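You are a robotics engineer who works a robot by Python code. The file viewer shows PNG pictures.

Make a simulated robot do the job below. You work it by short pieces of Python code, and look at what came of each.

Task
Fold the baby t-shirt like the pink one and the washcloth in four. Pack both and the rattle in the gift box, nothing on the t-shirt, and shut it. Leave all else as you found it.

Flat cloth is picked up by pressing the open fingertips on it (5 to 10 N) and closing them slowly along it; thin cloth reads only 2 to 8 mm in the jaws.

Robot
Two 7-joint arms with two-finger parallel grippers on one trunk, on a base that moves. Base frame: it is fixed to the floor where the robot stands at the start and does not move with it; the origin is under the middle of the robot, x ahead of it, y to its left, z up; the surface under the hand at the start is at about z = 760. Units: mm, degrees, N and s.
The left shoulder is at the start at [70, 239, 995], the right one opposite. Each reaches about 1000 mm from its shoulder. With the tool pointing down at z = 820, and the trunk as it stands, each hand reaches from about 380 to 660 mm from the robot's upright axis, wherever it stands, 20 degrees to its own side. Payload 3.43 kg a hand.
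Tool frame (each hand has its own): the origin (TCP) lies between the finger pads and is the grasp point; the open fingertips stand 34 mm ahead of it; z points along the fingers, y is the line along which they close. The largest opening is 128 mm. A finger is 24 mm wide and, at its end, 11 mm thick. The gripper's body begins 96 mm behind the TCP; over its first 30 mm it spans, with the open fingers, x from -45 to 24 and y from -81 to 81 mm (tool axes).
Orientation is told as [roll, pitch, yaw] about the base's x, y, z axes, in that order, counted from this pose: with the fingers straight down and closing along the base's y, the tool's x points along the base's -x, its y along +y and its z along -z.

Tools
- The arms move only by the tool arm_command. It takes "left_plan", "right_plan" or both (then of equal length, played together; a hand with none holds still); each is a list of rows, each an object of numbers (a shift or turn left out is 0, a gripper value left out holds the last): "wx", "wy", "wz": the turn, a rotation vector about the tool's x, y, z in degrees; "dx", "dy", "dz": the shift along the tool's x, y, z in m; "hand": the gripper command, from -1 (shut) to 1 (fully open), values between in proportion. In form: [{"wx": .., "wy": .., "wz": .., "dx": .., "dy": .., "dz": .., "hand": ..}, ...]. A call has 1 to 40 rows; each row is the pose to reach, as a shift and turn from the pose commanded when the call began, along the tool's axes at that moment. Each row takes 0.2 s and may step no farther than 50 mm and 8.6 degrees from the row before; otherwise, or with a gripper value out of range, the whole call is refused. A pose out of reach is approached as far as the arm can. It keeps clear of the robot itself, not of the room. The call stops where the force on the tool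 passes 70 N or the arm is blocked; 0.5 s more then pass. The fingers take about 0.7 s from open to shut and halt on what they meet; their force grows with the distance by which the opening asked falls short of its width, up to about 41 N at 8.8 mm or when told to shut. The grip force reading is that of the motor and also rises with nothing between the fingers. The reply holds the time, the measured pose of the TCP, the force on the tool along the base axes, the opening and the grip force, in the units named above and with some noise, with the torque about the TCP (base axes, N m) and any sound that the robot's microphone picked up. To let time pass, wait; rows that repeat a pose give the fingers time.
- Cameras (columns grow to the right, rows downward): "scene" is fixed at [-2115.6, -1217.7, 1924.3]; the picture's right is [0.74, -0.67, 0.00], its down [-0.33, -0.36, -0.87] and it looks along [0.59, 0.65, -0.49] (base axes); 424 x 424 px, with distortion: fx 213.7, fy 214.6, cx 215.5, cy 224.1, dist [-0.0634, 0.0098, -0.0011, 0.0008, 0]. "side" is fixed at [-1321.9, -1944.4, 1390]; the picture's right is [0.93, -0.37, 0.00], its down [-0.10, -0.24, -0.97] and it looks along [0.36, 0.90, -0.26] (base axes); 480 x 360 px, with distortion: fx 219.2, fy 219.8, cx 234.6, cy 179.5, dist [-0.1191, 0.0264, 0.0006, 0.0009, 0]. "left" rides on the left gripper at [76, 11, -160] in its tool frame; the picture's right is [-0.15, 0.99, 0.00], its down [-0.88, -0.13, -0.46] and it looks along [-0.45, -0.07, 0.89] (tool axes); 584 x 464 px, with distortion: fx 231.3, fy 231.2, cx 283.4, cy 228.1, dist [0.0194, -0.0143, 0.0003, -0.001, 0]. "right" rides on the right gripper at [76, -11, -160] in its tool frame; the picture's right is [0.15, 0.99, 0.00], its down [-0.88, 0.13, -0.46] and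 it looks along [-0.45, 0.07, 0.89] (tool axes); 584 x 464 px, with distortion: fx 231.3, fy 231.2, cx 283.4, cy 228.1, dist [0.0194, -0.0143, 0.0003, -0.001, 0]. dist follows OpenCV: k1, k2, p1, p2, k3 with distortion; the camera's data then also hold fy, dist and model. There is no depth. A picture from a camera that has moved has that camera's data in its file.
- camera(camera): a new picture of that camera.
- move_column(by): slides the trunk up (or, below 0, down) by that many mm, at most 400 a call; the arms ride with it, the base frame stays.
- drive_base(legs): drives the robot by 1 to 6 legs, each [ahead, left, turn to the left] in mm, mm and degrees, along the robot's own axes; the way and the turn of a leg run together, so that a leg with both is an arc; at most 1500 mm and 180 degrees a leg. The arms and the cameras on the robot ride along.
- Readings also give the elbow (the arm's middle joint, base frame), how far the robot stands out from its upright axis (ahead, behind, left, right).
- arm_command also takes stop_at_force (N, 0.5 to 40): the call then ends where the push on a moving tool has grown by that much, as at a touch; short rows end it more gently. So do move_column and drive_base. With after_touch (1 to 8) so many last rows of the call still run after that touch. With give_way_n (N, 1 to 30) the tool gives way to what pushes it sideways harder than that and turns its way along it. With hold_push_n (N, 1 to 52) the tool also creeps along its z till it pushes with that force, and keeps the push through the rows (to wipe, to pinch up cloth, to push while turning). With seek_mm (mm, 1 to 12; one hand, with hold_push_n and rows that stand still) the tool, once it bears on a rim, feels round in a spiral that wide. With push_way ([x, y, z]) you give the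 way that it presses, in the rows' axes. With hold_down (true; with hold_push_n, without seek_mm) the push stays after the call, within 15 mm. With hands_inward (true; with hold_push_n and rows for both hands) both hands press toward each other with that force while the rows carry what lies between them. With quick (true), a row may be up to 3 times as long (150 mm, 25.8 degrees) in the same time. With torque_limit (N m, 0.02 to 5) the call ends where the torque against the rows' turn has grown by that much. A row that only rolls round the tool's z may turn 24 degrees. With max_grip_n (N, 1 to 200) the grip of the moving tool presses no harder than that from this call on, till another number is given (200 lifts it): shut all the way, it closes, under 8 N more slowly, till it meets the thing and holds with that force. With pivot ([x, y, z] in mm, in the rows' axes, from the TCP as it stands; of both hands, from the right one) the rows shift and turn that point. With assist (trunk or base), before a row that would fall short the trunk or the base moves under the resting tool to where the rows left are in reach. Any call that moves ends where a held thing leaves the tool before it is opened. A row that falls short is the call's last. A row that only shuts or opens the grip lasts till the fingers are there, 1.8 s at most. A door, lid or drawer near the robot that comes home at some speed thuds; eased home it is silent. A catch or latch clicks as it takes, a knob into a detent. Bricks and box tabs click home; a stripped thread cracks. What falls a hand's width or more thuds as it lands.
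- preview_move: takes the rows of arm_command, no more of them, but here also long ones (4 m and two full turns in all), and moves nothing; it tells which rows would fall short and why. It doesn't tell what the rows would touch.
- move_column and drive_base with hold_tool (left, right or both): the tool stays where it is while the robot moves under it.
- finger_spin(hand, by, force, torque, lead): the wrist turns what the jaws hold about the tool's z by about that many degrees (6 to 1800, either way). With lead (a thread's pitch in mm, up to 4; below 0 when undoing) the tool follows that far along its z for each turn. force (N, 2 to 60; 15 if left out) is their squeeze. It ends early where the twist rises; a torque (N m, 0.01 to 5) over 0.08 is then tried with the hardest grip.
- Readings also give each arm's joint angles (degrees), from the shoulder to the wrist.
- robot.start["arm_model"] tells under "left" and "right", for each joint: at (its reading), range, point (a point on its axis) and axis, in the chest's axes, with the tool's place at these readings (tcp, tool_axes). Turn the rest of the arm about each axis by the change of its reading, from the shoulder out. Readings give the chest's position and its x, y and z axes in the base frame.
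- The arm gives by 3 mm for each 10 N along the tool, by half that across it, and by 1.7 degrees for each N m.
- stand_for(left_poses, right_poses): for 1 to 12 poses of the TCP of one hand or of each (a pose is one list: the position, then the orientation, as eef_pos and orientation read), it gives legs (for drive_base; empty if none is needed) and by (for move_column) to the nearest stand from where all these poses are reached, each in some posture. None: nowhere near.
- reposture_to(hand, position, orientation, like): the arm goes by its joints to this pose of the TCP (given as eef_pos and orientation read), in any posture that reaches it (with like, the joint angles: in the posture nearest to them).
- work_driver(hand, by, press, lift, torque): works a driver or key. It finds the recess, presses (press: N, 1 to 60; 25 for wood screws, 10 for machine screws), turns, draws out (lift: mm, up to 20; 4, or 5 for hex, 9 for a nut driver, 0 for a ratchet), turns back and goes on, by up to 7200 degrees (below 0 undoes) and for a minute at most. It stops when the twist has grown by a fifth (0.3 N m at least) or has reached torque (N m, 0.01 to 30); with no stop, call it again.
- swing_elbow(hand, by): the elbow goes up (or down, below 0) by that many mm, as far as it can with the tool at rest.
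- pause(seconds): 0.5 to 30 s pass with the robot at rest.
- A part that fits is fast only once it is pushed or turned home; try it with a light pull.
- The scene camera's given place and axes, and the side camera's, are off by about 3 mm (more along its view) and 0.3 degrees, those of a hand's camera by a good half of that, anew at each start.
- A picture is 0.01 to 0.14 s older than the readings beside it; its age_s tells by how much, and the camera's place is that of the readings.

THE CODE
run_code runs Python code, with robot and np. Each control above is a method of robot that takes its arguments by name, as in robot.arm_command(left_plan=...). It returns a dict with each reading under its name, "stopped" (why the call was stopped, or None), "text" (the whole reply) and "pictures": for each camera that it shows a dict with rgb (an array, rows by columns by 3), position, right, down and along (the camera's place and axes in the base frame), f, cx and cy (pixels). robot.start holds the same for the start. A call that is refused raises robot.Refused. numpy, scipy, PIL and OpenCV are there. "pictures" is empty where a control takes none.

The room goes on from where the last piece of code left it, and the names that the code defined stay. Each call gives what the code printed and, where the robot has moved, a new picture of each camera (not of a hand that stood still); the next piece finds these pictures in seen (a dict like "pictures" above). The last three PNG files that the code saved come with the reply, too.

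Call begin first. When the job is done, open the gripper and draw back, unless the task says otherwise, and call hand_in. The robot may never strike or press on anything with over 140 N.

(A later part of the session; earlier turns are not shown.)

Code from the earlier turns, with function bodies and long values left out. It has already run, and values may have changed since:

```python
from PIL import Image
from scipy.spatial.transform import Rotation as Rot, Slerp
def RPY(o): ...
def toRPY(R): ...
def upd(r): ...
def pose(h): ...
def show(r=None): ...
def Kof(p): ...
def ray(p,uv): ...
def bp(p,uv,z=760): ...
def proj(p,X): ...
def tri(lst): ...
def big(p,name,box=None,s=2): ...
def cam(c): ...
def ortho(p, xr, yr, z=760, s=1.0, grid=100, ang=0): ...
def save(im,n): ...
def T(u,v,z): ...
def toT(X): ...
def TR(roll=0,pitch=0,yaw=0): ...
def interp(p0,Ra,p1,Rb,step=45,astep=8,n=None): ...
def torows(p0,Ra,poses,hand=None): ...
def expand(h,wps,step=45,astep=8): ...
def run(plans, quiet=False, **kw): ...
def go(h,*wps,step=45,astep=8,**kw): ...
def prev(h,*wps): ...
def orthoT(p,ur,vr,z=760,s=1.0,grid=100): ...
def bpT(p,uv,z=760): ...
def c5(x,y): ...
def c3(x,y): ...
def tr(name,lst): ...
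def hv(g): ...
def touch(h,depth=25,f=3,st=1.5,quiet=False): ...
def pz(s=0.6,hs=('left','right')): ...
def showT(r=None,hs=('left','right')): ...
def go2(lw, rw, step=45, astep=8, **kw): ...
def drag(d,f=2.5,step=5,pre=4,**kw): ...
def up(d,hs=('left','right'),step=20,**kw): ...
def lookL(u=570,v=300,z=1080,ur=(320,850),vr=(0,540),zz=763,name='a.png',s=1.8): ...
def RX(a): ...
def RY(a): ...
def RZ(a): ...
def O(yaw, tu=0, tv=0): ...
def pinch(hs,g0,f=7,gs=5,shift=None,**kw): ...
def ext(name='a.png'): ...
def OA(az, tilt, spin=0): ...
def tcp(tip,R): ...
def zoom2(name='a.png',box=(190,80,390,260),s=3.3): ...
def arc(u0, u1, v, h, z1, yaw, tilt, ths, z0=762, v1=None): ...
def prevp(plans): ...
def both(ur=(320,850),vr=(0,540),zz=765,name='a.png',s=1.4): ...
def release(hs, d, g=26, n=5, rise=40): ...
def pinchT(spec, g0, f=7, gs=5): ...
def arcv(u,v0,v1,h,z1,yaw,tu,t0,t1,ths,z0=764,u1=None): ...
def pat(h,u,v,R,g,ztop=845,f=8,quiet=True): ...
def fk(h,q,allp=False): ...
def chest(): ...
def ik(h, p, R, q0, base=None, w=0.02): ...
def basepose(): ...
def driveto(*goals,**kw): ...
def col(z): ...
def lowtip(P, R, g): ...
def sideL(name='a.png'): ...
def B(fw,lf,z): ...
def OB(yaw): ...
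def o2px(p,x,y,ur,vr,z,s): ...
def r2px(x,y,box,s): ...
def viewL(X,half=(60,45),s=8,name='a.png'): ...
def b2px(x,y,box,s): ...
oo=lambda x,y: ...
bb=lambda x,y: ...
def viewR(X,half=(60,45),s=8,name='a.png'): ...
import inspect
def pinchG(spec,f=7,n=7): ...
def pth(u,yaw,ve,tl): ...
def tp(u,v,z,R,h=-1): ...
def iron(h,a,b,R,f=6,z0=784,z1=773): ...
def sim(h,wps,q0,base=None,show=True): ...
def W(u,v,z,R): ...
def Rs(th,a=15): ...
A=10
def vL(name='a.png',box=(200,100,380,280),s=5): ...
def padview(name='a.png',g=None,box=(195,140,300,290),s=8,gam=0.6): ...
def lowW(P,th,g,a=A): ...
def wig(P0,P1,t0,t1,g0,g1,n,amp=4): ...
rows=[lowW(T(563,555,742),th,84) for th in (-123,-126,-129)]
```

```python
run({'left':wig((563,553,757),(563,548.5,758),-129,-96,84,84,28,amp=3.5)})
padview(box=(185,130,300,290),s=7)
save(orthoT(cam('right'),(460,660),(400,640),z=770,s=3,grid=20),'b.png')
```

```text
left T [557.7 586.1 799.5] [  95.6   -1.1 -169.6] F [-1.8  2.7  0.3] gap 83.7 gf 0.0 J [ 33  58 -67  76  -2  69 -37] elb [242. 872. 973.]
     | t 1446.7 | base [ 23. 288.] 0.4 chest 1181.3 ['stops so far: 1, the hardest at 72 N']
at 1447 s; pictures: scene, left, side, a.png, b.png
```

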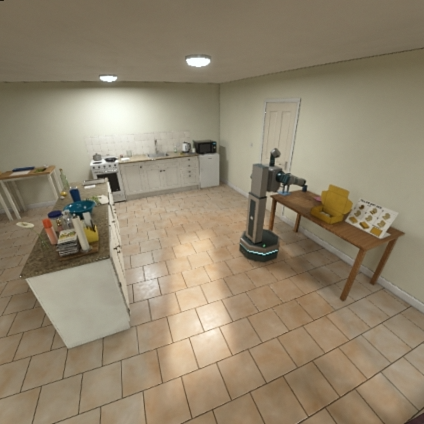

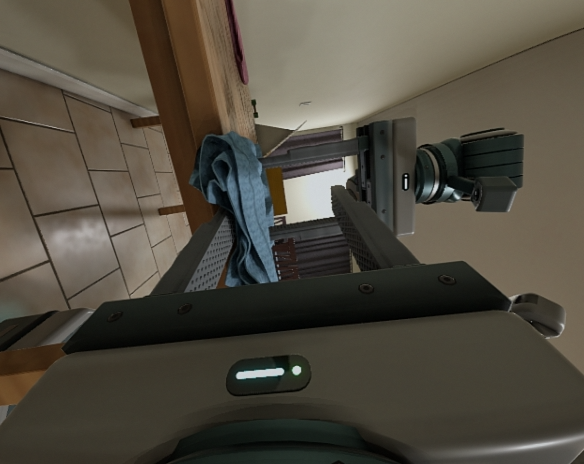

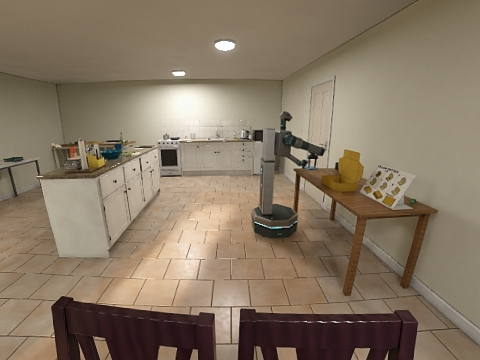

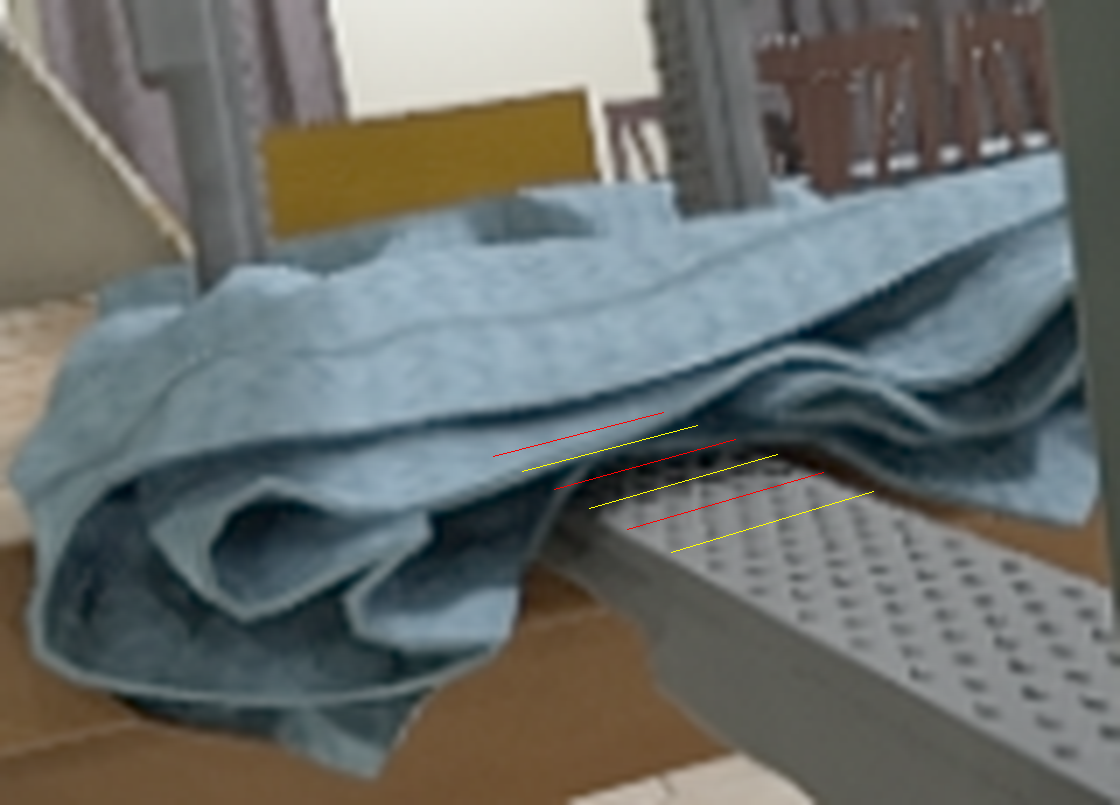

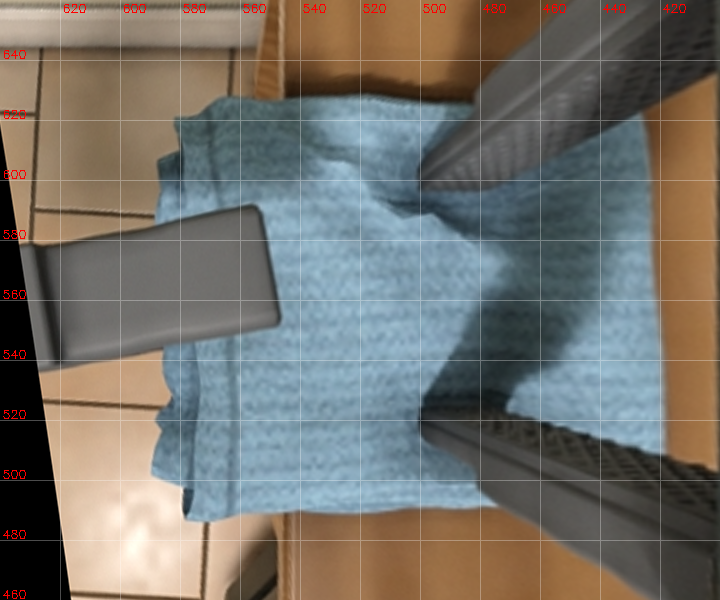

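```python
P=T(563,549.5,759)
rows=[lowW(P,-96+6*min(1,i/8),g) for i,g in enumerate(np.arange(78,5,-6))]
pe=lowW(P,-90,4)
rows+=[(pe[0],pe[1],-1)]*6
run({'left':rows})
vL(box=(200,110,370,300),s=5)
```

```text
left T [558.3 582.4 761.4] [  90.8   -0.2 -169.8] F [-0.2  0.8  6.8] gap 7.0 gf 7.8 J [ 33  56 -68  72  -6  68 -38] elb [246. 864. 962.]
     | t 1450.6 | base [ 23. 288.] 0.4 chest 1181.3 ['stops so far: 1, the hardest at 72 N']
at 1451 s; pictures: scene, left, side, a.png
```

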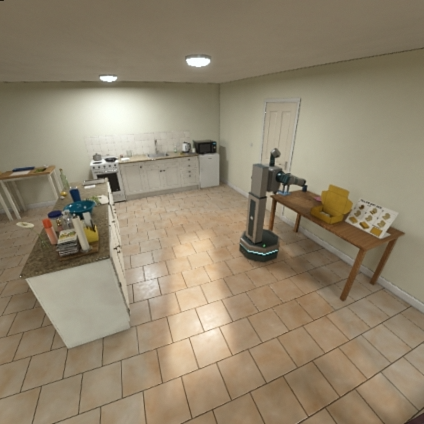

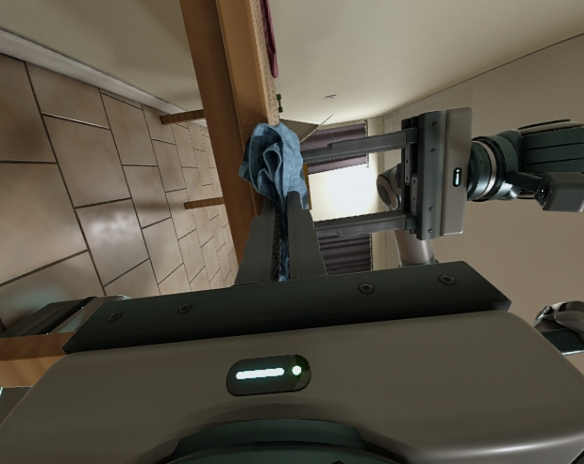

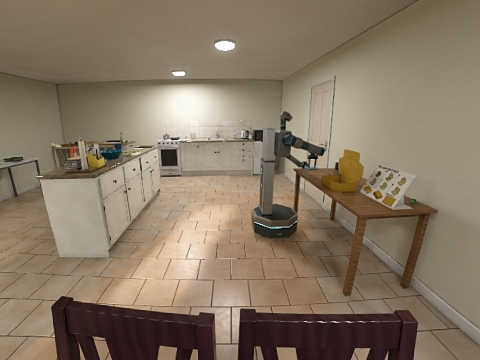

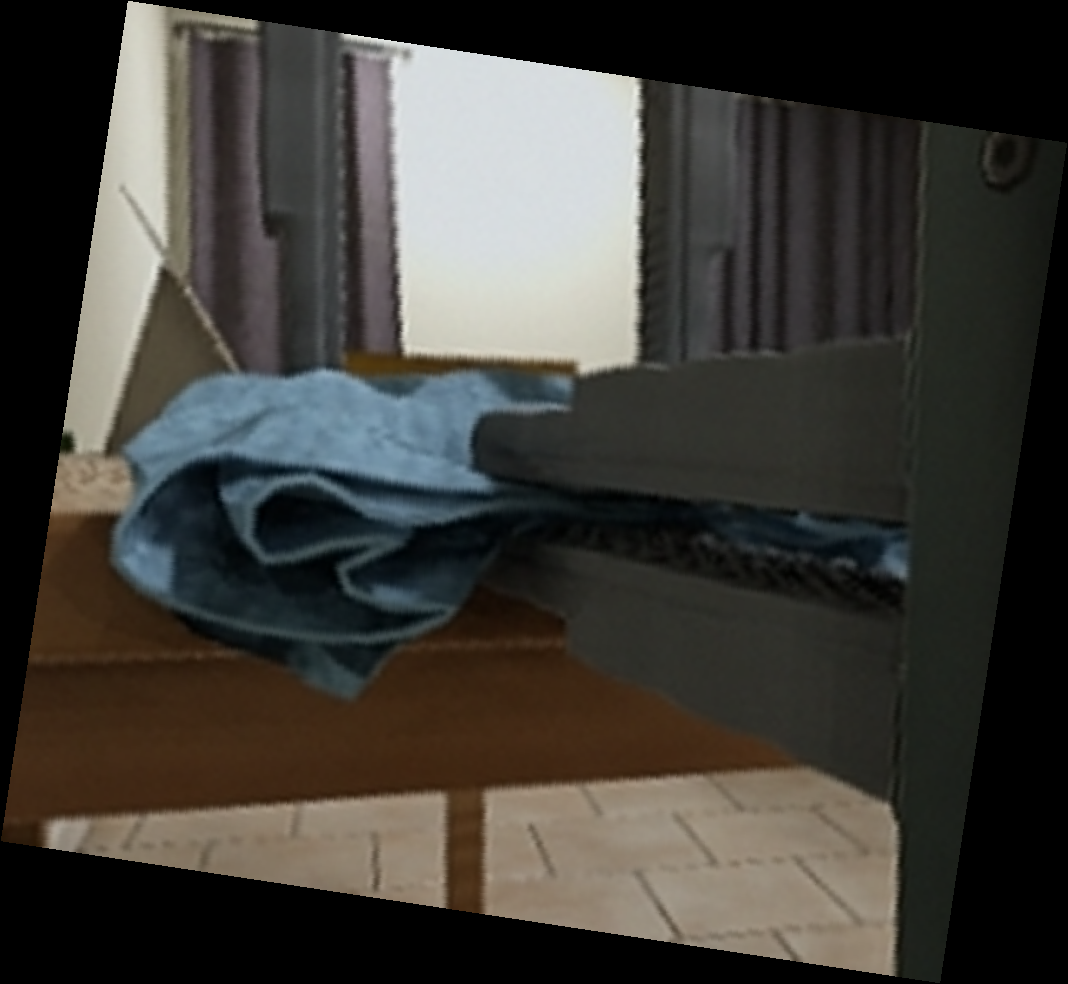

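```python
go('left',(pose('left')[0]+T(0,1,6),None,-1),step=3,quiet=True)
go('right',(pose('right')[0]+[0,0,40],None),(T(540,330,900),O(-90),1),(T(530,230,860),O(-90,0,50),1),quiet=True)
r=upd(robot.move_column(by=80.,hold_tool='both'));showT()
rows=[]
for ph in np.arange(4,91,4):
    t=np.radians(ph);rows.append(tp(563,425+124*np.cos(t),767+126*np.sin(t),Rs(-90+ph,A)))
prevp({'left':rows})
run({'left':rows[:12]})
vL(box=(150,80,380,300),s=4)
```

```text
left T [558.6 581.5 765.3] [  90.3   -0.1 -169.8] F [0.4 0.2 0.5] gap 7.0 gf 6.5 J [ 32  47 -70  55  -6  76 -43] elb [269. 820. 996.]
right T [531.3 229.5 859.5] [  0.2  50.  -89.7] F [-0.4  0.3  0.3] gap 128.2 gf 0.1 J [ 42  44 -64 110 -93  50 -43] elb [ 330. -228. 1022.]
     | t 1456.4 | base [ 23. 288.] 0.4 chest 1256.8 ['stops so far: 1, the hardest at 72 N']
every row is in reach
left T [557.1 530.8 886.1] [  42.5    7.5 -173.4] F [-0.3 -0.3 -0.9] gap 6.8 gf 6.3 J [  76   65 -106  111  -73   30   30] elb [ 296.  903. 1203.]
     | t 1459.5 | base [ 23. 288.] 0.4 chest 1262.9 ['stops so far: 1, the hardest at 72 N']
at 1459 s; pictures: scene, right, left, side, a.png
```

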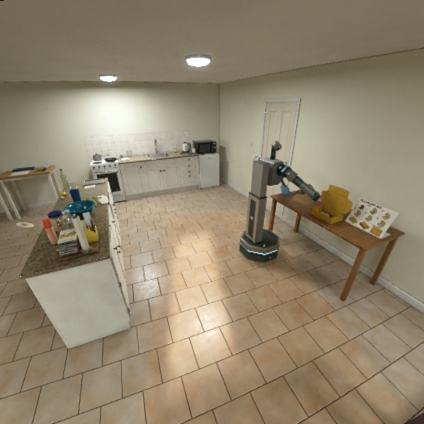

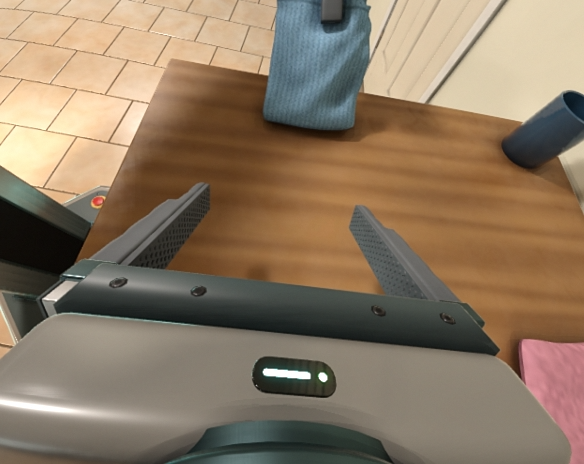

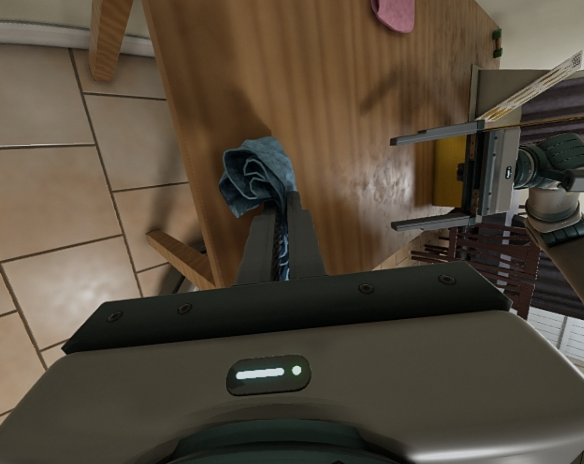

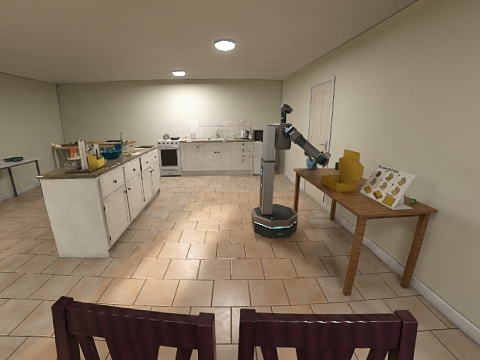

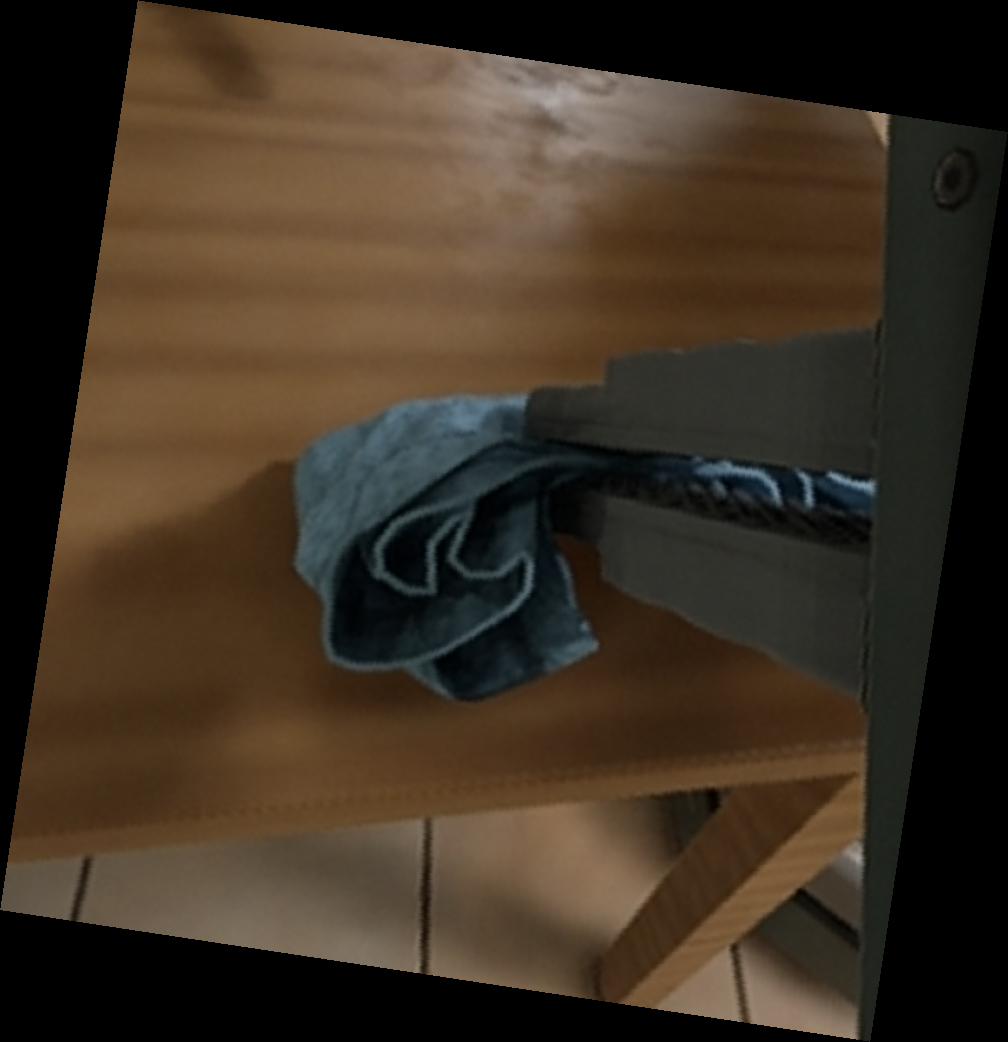

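```python
run({'left':rows[12:]+[tp(563,425,z,Rs(0,A)) for z in (900,910,920)]})
go('right',(T(540,240,830),O(-90,0,62),1),quiet=True)
vL(box=(150,80,400,300),s=4)
p=cam('right');c=proj(p,T(563,425,870))[0].round().astype(int);print(c)
im=p['rgb'][max(0,c[1]-90):c[1]+90,c[0]-90:c[0]+90]
Image.fromarray(im).resize((im.shape[1]*5,im.shape[0]*5),Image.LANCZOS).save('b.png')
```

```text
left T [557.6 425.  953.2] [ -0.1   9.8 179.8] F [-0.4  0.3  0. ] gap 6.7 gf 5.4 J [  99   33 -114  122 -104   69   91] elb [ 465.  739. 1306.]
     | t 1463.9 | base [ 23. 288.] 0.4 chest 1258.6 ['stops so far: 1, the hardest at 72 N']
[322  67]
at 1465 s; pictures: scene, right, left, side, a.png, b.png
```

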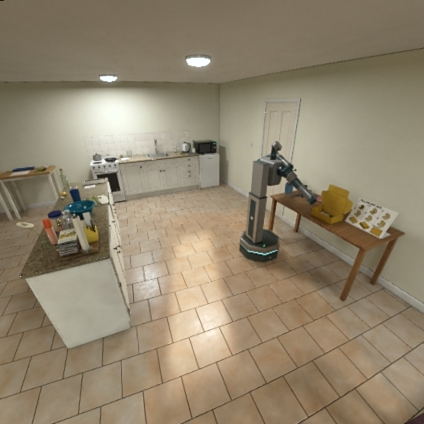

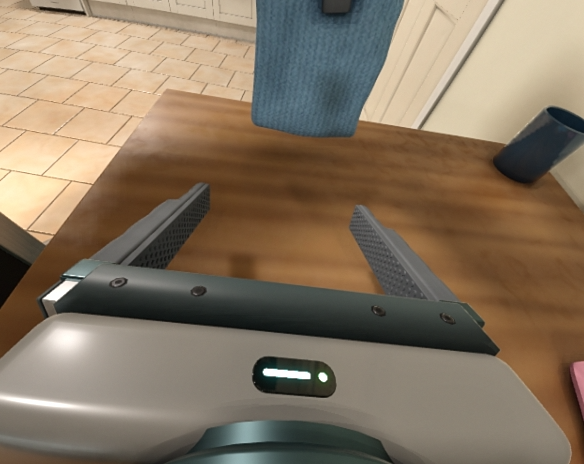

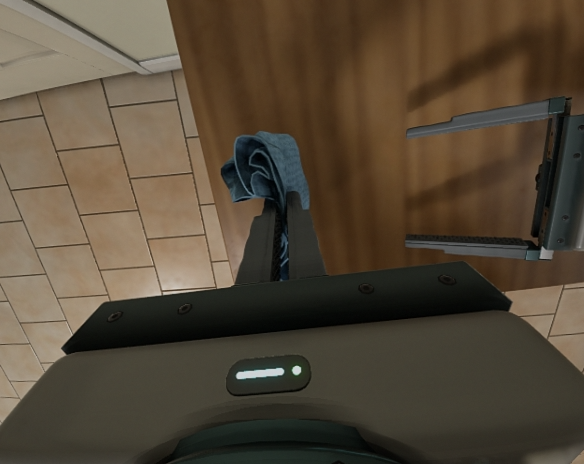

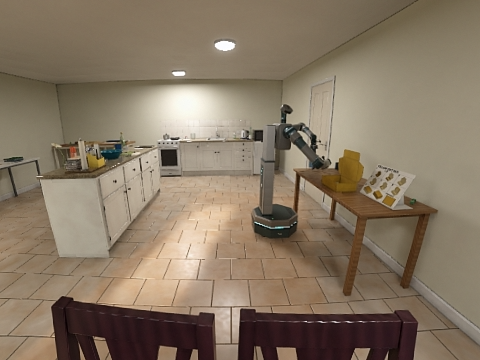

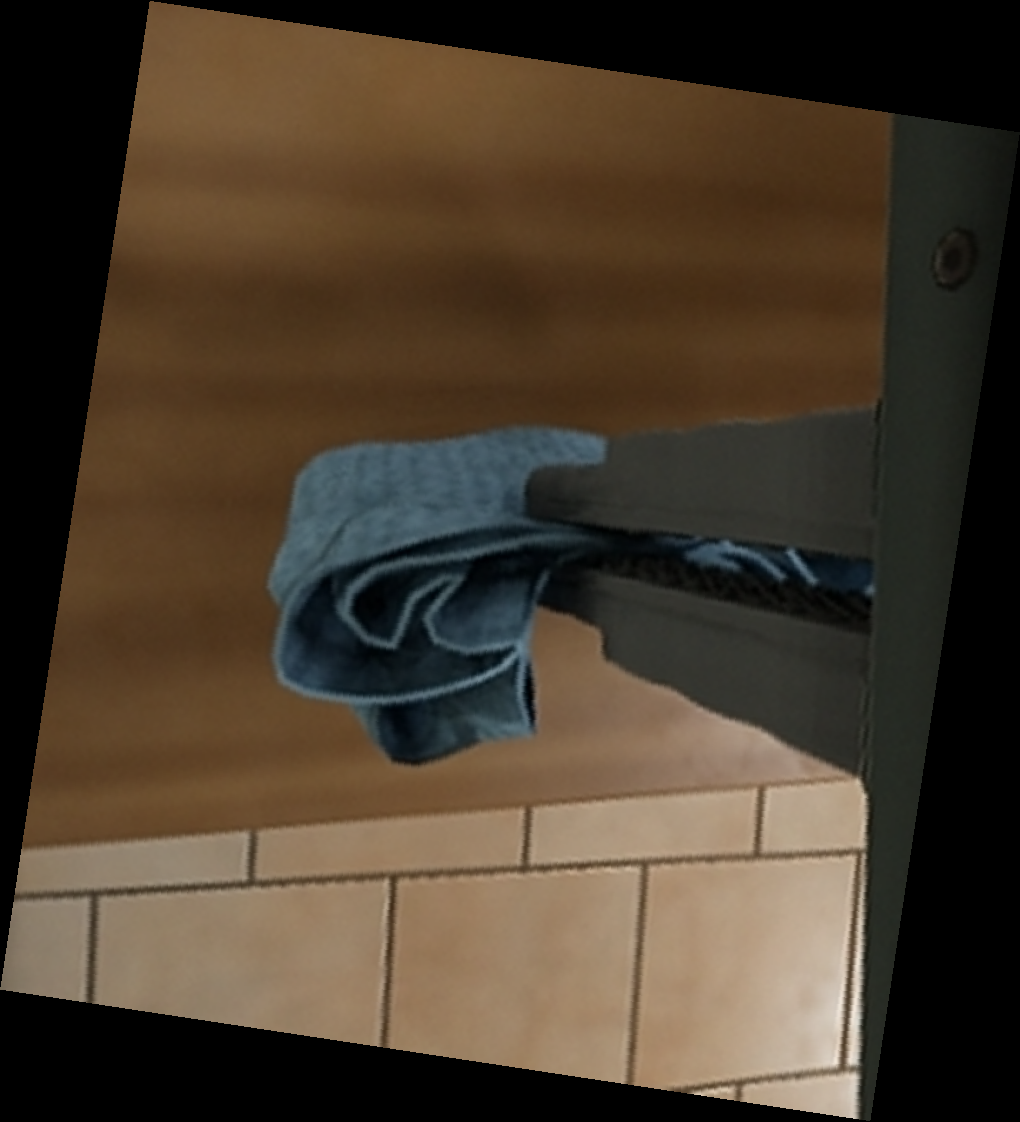

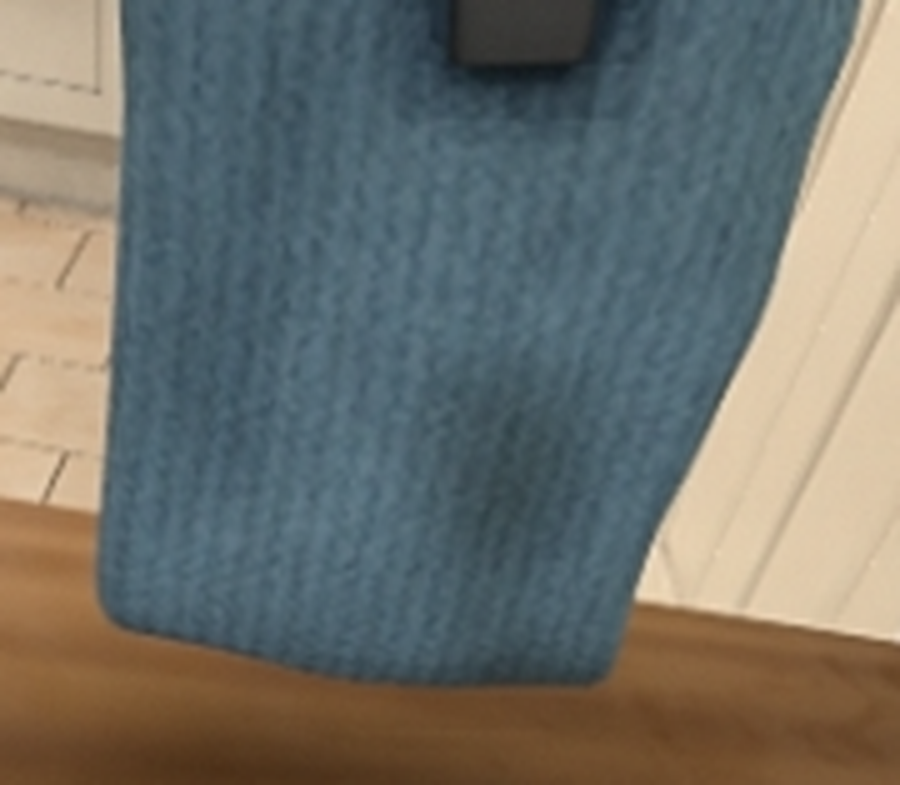

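```python
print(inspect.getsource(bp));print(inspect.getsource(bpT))
def ray(p,px):
    a=np.array(p['position']);b=bp(p,px,a[2]-100);b=np.array(b).reshape(-1);return toT(a),toT(b)-toT(a)
p=cam('right')
for px in [(253,123),(290,134),(353,137),(257,10),(402,2)]:
    o,d=ray(p,px);t=(425-o[1])/d[1];print(px,np.round(o+t*d))
```

```text
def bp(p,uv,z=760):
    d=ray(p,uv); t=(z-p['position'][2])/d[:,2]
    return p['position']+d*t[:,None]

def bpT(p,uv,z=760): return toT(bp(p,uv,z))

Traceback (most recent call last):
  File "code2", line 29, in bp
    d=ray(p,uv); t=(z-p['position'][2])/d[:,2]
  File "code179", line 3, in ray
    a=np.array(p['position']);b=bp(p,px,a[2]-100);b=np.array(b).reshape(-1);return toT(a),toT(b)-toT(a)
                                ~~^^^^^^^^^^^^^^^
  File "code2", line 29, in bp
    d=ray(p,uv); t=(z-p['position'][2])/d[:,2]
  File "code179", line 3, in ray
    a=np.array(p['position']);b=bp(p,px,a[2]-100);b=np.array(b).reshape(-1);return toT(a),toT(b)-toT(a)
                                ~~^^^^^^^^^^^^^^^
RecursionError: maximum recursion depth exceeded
at 1465 s; pictures: none, as the robot has not moved
```

```python
import linecache,re
src=''.join(linecache.getlines('code2'))
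m=re.search(r'^def ray\(.*?(?=^\S)',src,re.S|re.M);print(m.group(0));exec(m.group(0))
def onplane(p,px,axis,val):
    o=toT(np.array(p['position']));d=toT(ray(p,[px])[0]);return o+(val-o[axis])/d[axis]*d
for px in [(253,123),(290,134),(353,137),(257,10),(402,2)]: print(px,np.round(onplane(p,px,1,425)))
```

```text
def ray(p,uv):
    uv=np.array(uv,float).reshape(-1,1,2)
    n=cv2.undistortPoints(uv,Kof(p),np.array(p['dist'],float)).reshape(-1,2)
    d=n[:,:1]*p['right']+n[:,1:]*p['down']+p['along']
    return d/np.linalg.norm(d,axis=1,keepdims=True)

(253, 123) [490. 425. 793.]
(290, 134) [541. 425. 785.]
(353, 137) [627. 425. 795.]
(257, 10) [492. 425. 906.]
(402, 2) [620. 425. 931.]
at 1465 s; pictures: none, as the robot has not moved
```

```python
go('right',(T(500,120,920),O(-90,0,30),1),(T(430,-40,970),O(-90),1),quiet=True)
go('left',tp(480,440,960,Rs(0,A)),step=12,quiet=True)
col(1300)
driveto((0,-490,0))
```

```text
left T [ 474.4  440.6 1036. ] [   0.    10.1 -179.7] F [ 0.2 -0.2 -0.3] gap 6.7 gf 5.5 J [ 104   37 -114  138 -104   74  102] elb [ 447.  761. 1376.]
right T [ 429.4  -39.  1011.1] [ -0.1   0.1 -90.4] F [ 0.8  0.4 -0.3] gap 128.2 gf 0.1 J [  63   68  -69  138 -100   94  -22] elb [ 269. -338. 1229.]
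     | t 1471.8 | base [ 23. 288.] 0.4 chest 1303.5 ['stops so far: 1, the hardest at 72 N']
left T [ 451.5 -337.6 1034.7] [   0.    10.1 -179.6] F [-0.4 -0.2  0.4] gap 6.7 gf 5.5 J [ 104   37 -114  138 -104   74  102] elb [ 421.  -17. 1375.]
right T [ 405.2 -817.7 1011. ] [  0.2   0.5 -90.3] F [-0.1 -0.8  0.9] gap 128.2 gf 0.1 J [  63   69  -69  138 -100   94  -22] elb [  244. -1121.  1229.]
     | t 1476.5 | base [   2. -489.] 0.8 chest 1303.5 ['stops so far: 1, the hardest at 72 N']
at 1477 s; pictures: scene, right, left, side
```

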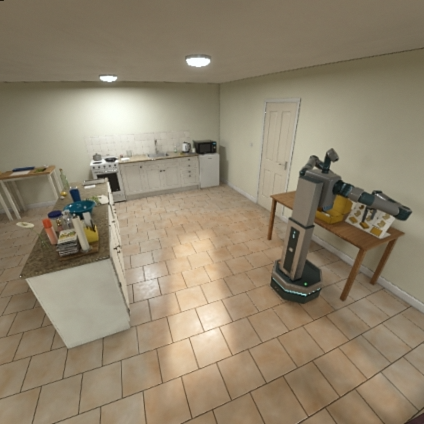

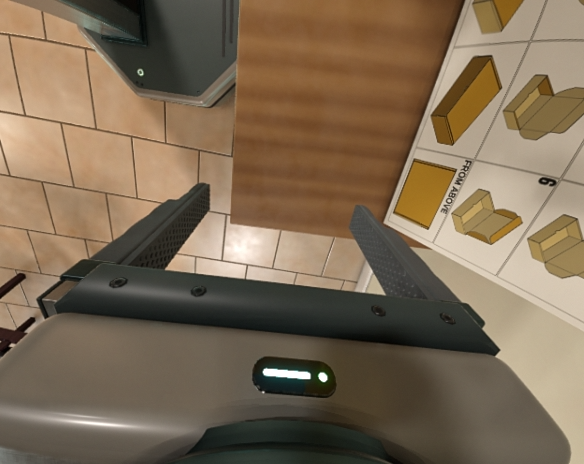

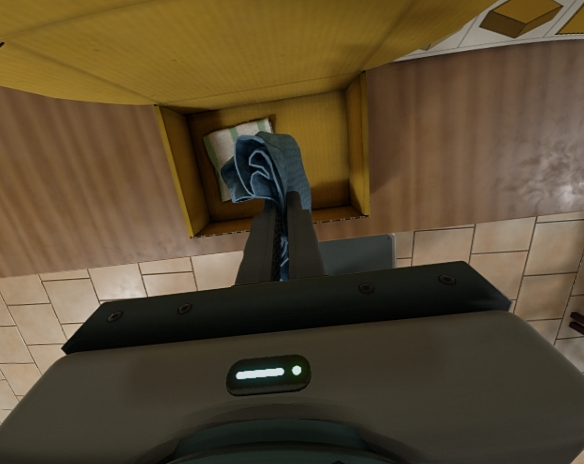

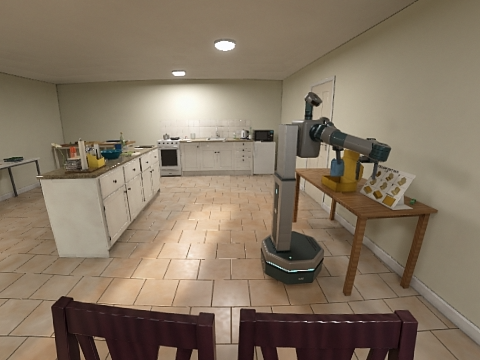

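```python
go('right',(T(420,-680,960),O(-90,0,30),1),(T(430,-620,920),O(-90,0,48),1),quiet=True)
go('left',tp(470,-215,1000,Rs(0,A)),tp(480,-215,950,Rs(0,A)),step=12,quiet=True)
go('left',tp(500,-212,925,Rs(0,A)),step=6,stop_at_force=4)
def vR(X,half=(100,80),s=5,name='b.png',gam=0.8):
    p=cam('right');c=proj(p,X)[0].round().astype(int)
    im=p['rgb'][max(0,c[1]-half[1]):c[1]+half[1],max(0,c[0]-half[0]):c[0]+half[0]]
    im=(255*(im/255)**gam).astype(np.uint8)
    Image.fromarray(im).resize((im.shape[1]*s,im.shape[0]*s),Image.LANCZOS).save(name);return p
p=vR(T(500,-230,830))
a=cam('left')['rgb'][60:300,130:430];Image.fromarray((255*(a/255)**.7).astype(np.uint8)).resize((1200,960),Image.LANCZOS).save('a.png')
```

```text
left T [ 495.  -213.1  957. ] [ -0.2   9.9 179.8] F [ 0.1  0.3 -1.6] gap 6.7 gf 5.0 J [  98   54 -121  129 -113   66   80] elb [ 341.   77. 1325.]
     | t 1485.1 | base [   2. -489.] 0.8 chest 1300.3 ['stops so far: 1, the hardest at 72 N']
at 1485 s; pictures: scene, right, left, side, b.png, a.png
```

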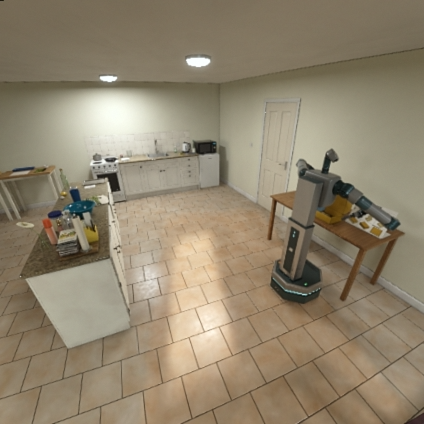

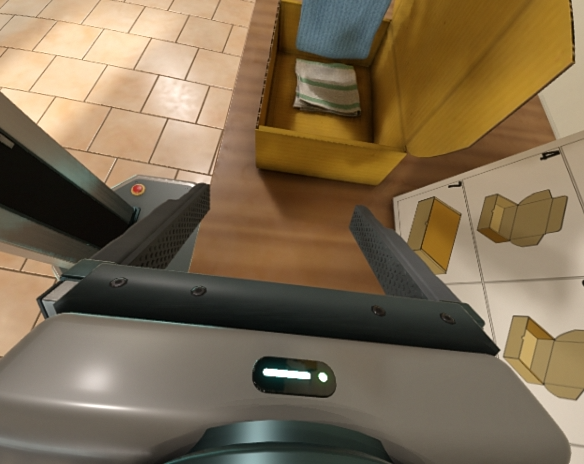

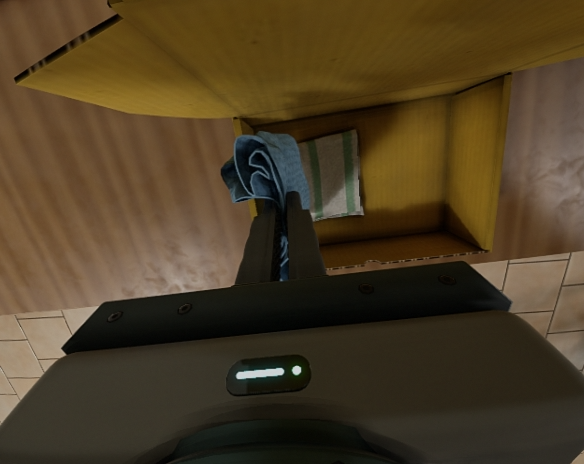

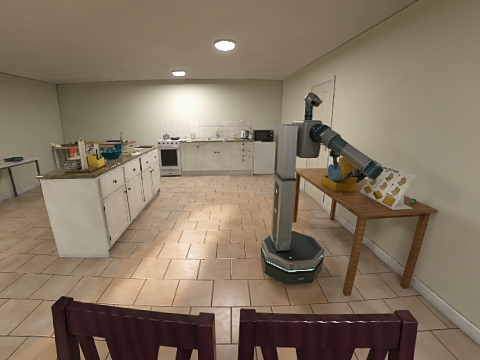

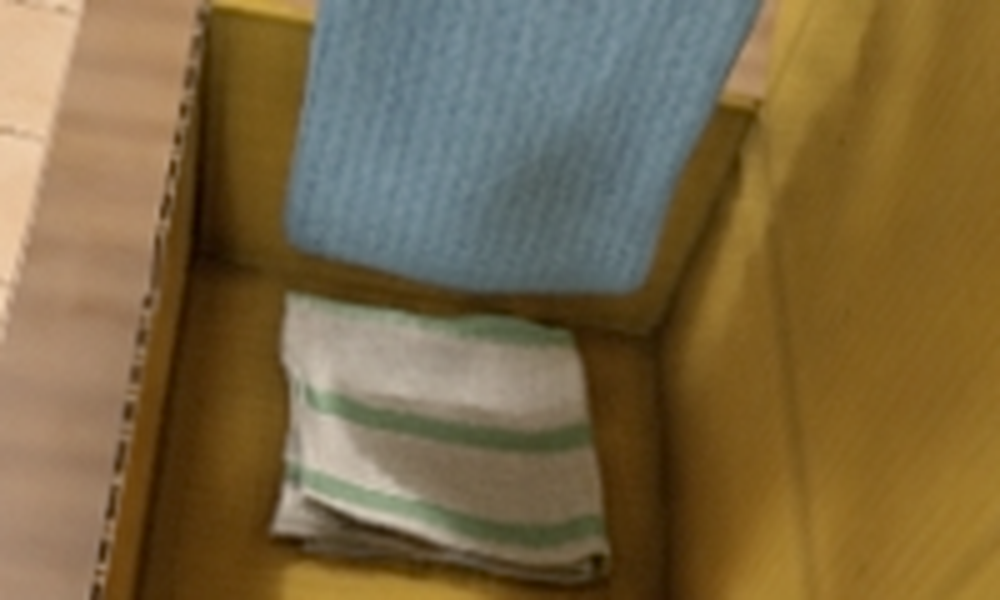

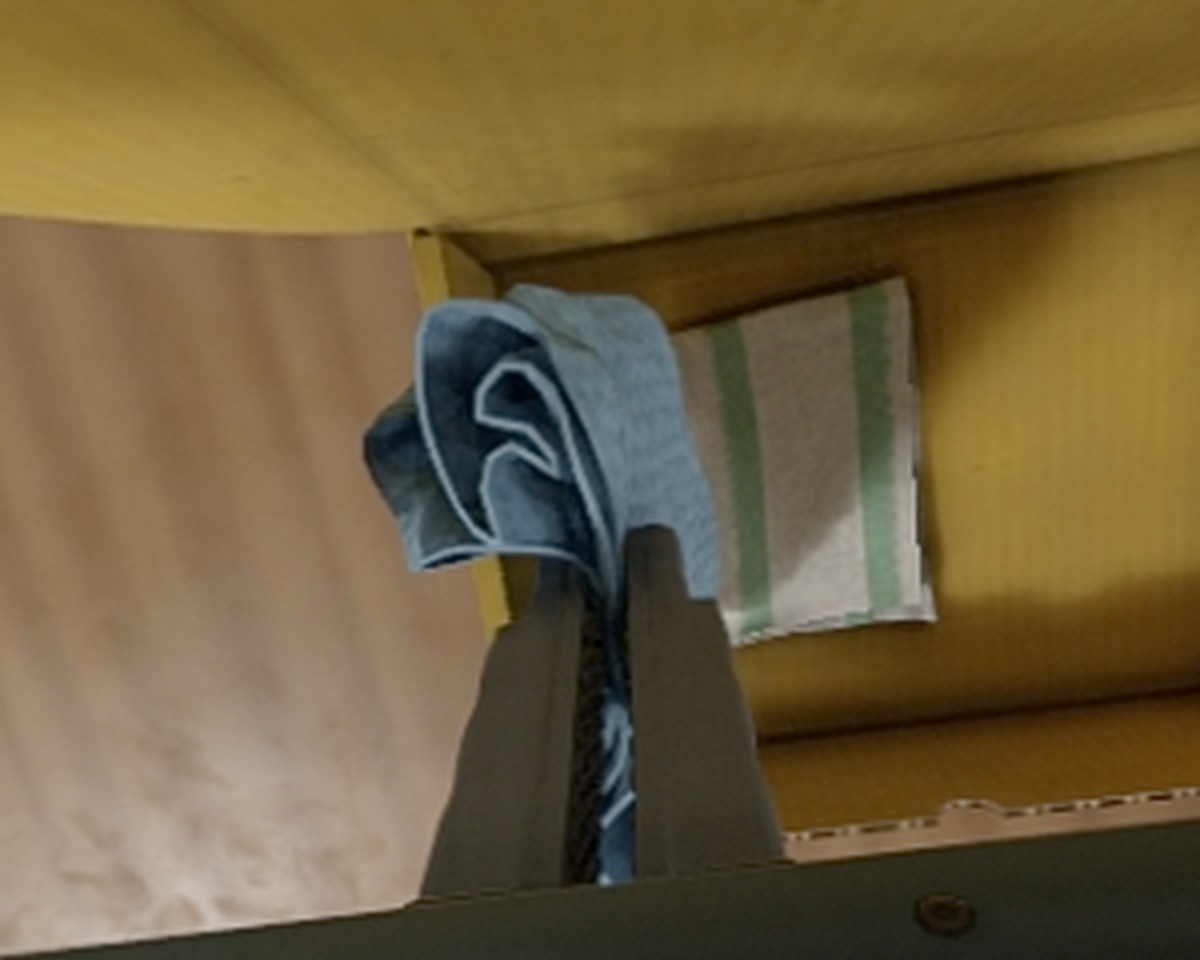

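```python
pl=cam('left');pr=cam('right')
c=proj(pr,T(500,-230,830))[0].round().astype(int);x0=max(0,c[0]-100);y0=max(0,c[1]-80);print(x0,y0)
far=(x0+645/5,y0+288/5);near=(x0+290/5,y0+245/5);mid=(x0+470/5,y0+293/5)
tr('far',[(pl,(290,134.5)),(pr,far)])
for n,px in (('far',far),('mid',mid),('near',near)): print(n,[np.round(onplane(pr,px,1,v)) for v in (-205,-220)])
for px in [(290,134.5),(297,145),(305,175),(309,200)]: print(px,np.round(onplane(pl,px,2,805)))
```

```text
239 0
far [ 564.9 -227.5  809.4] [array([-0.3,  2.3]), array([1.5, 0.4])]
far [array([ 569., -205.,  796.]), array([ 564., -220.,  805.])]
mid [array([ 504., -205.,  783.]), array([ 501., -220.,  792.])]
near [array([ 431., -205.,  788.]), array([ 431., -220.,  797.])]
(290, 134.5) [ 568. -228.  805.]
(297, 145) [ 554. -236.  805.]
(305, 175) [ 514. -241.  805.]
(309, 200) [ 479. -243.  805.]
at 1485 s; pictures: none, as the robot has not moved
```

```python
go('left',tp(501,-193,922,Rs(0,A)),tp(501,-193,902,Rs(0,A)),step=5,quiet=True,stop_at_force=4)
go('left',tp(501,-215,896,Rs(10,A)),tp(501,-245,883,Rs(22,A)),tp(501,-275,861,Rs(32,A)),step=7,astep=3,stop_at_force=4)
a=cam('left')['rgb'][60:300,130:430];Image.fromarray((255*(a/255)**.7).astype(np.uint8)).resize((1200,960),Image.LANCZOS).save('a.png')
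p=vR(T(500,-230,830))
```

```text
left T [ 496.6 -290.6  889.5] [-32.2   8.5 174.8] F [ 0.5 -0.2 -0.6] gap 6.5 gf 5.8 J [  89   19 -126  116 -113   91  100] elb [ 485. -134. 1274.]
     | t 1492.5 | base [   2. -489.] 0.8 chest 1301.0 ['stops so far: 1, the hardest at 72 N']
at 1493 s; pictures: scene, left, side, a.png, b.png
```

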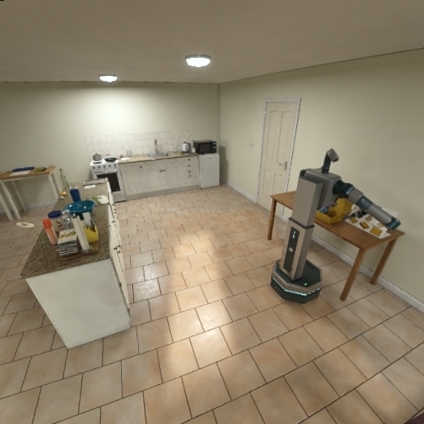

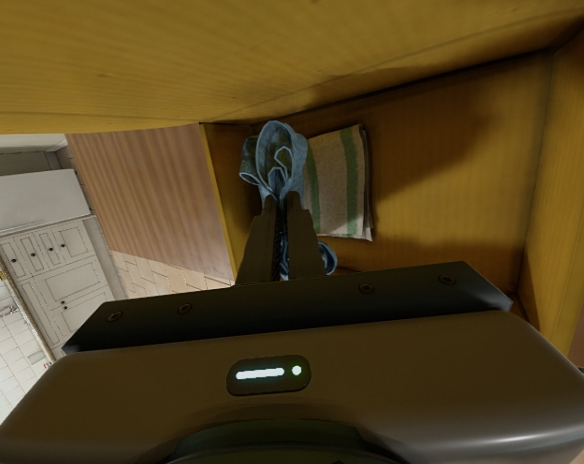

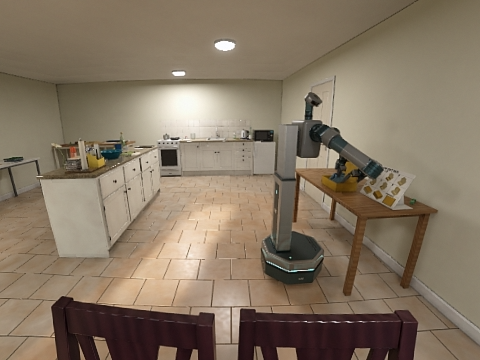

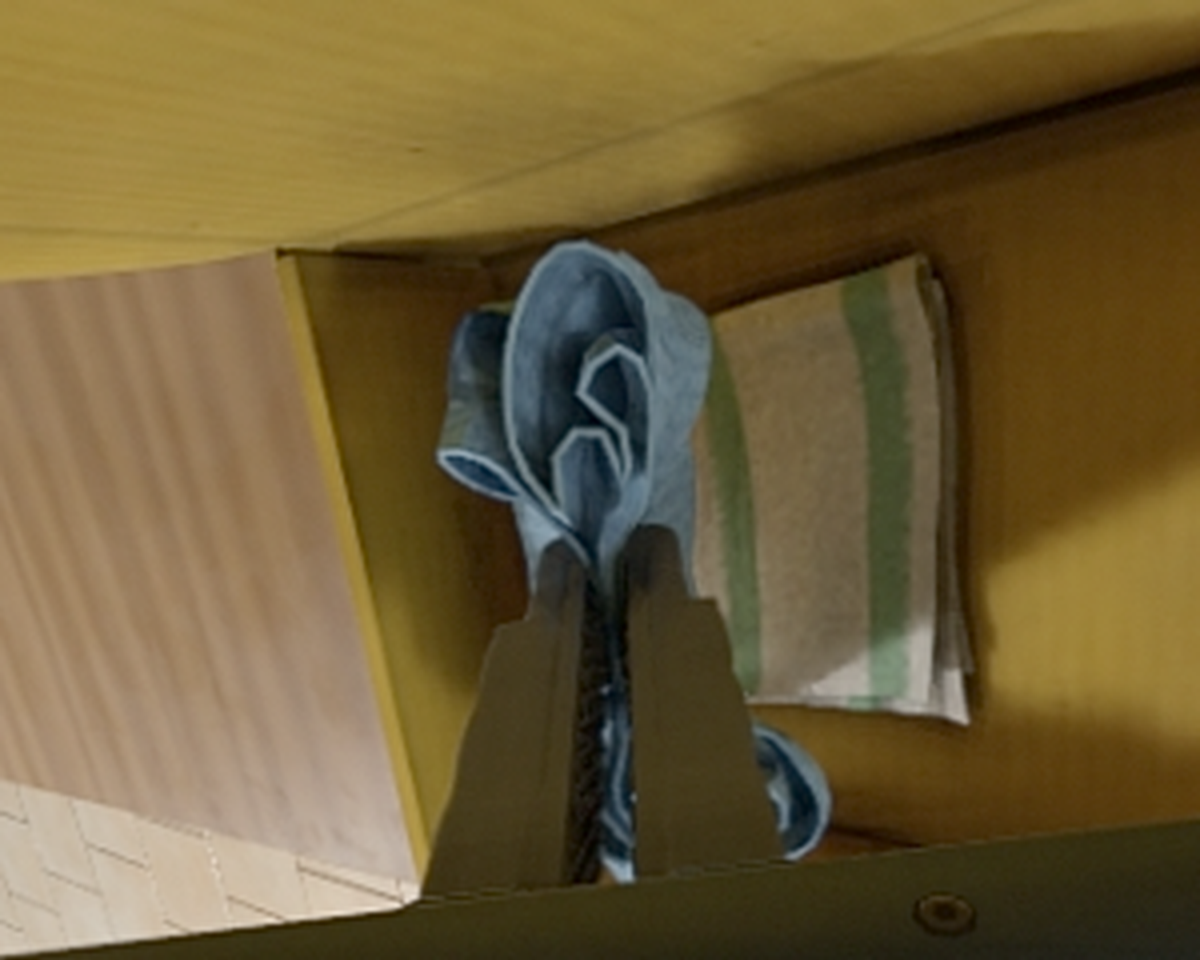

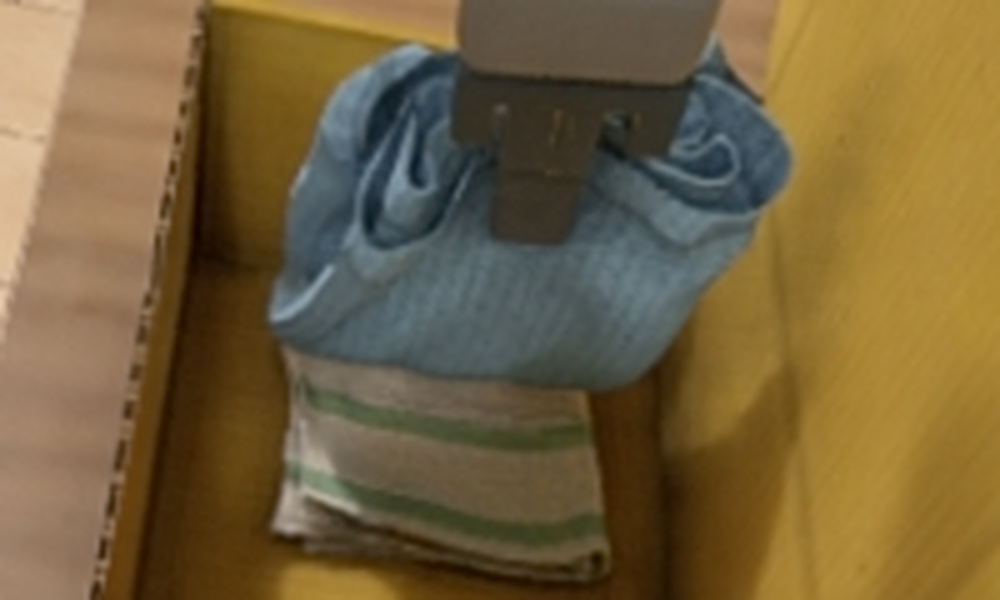

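```python
def Rsp(th,sp,a=A): 
    R=Rs(th,a);return Rot.from_rotvec(R[:,2]*np.radians(sp)).as_matrix()@R
for sp in (15,-15): print(sp,np.round(toT(-Rsp(33,sp)[:,0]),2))   # direction toward the near corner
```

```text
15 [-0.95  0.31  0.  ]
-15 [-0.95 -0.13 -0.28]
at 1493 s; pictures: none, as the robot has not moved
```

```python
go('left',tp(497,-288,848,Rsp(33,14)),tp(494,-300,830,Rsp(33,14)),step=6,astep=3,stop_at_force=4)
a=cam('left')['rgb'][60:300,130:430];Image.fromarray((255*(a/255)**.7).astype(np.uint8)).resize((1200,960),Image.LANCZOS).save('a.png')
p=vR(T(500,-230,830))
```

```text
left T [ 488.1 -318.2  857.7] [-34.4   0.2 162.6] F [-0.7  0.1 -0.2] gap 6.5 gf 4.8 J [  86   14 -128  112 -112   91   89] elb [ 489. -174. 1250.]
     | t 1495.2 | base [   2. -489.] 0.8 chest 1301.0 ['stops so far: 1, the hardest at 72 N']
at 1496 s; pictures: scene, left, side, a.png, b.png
```

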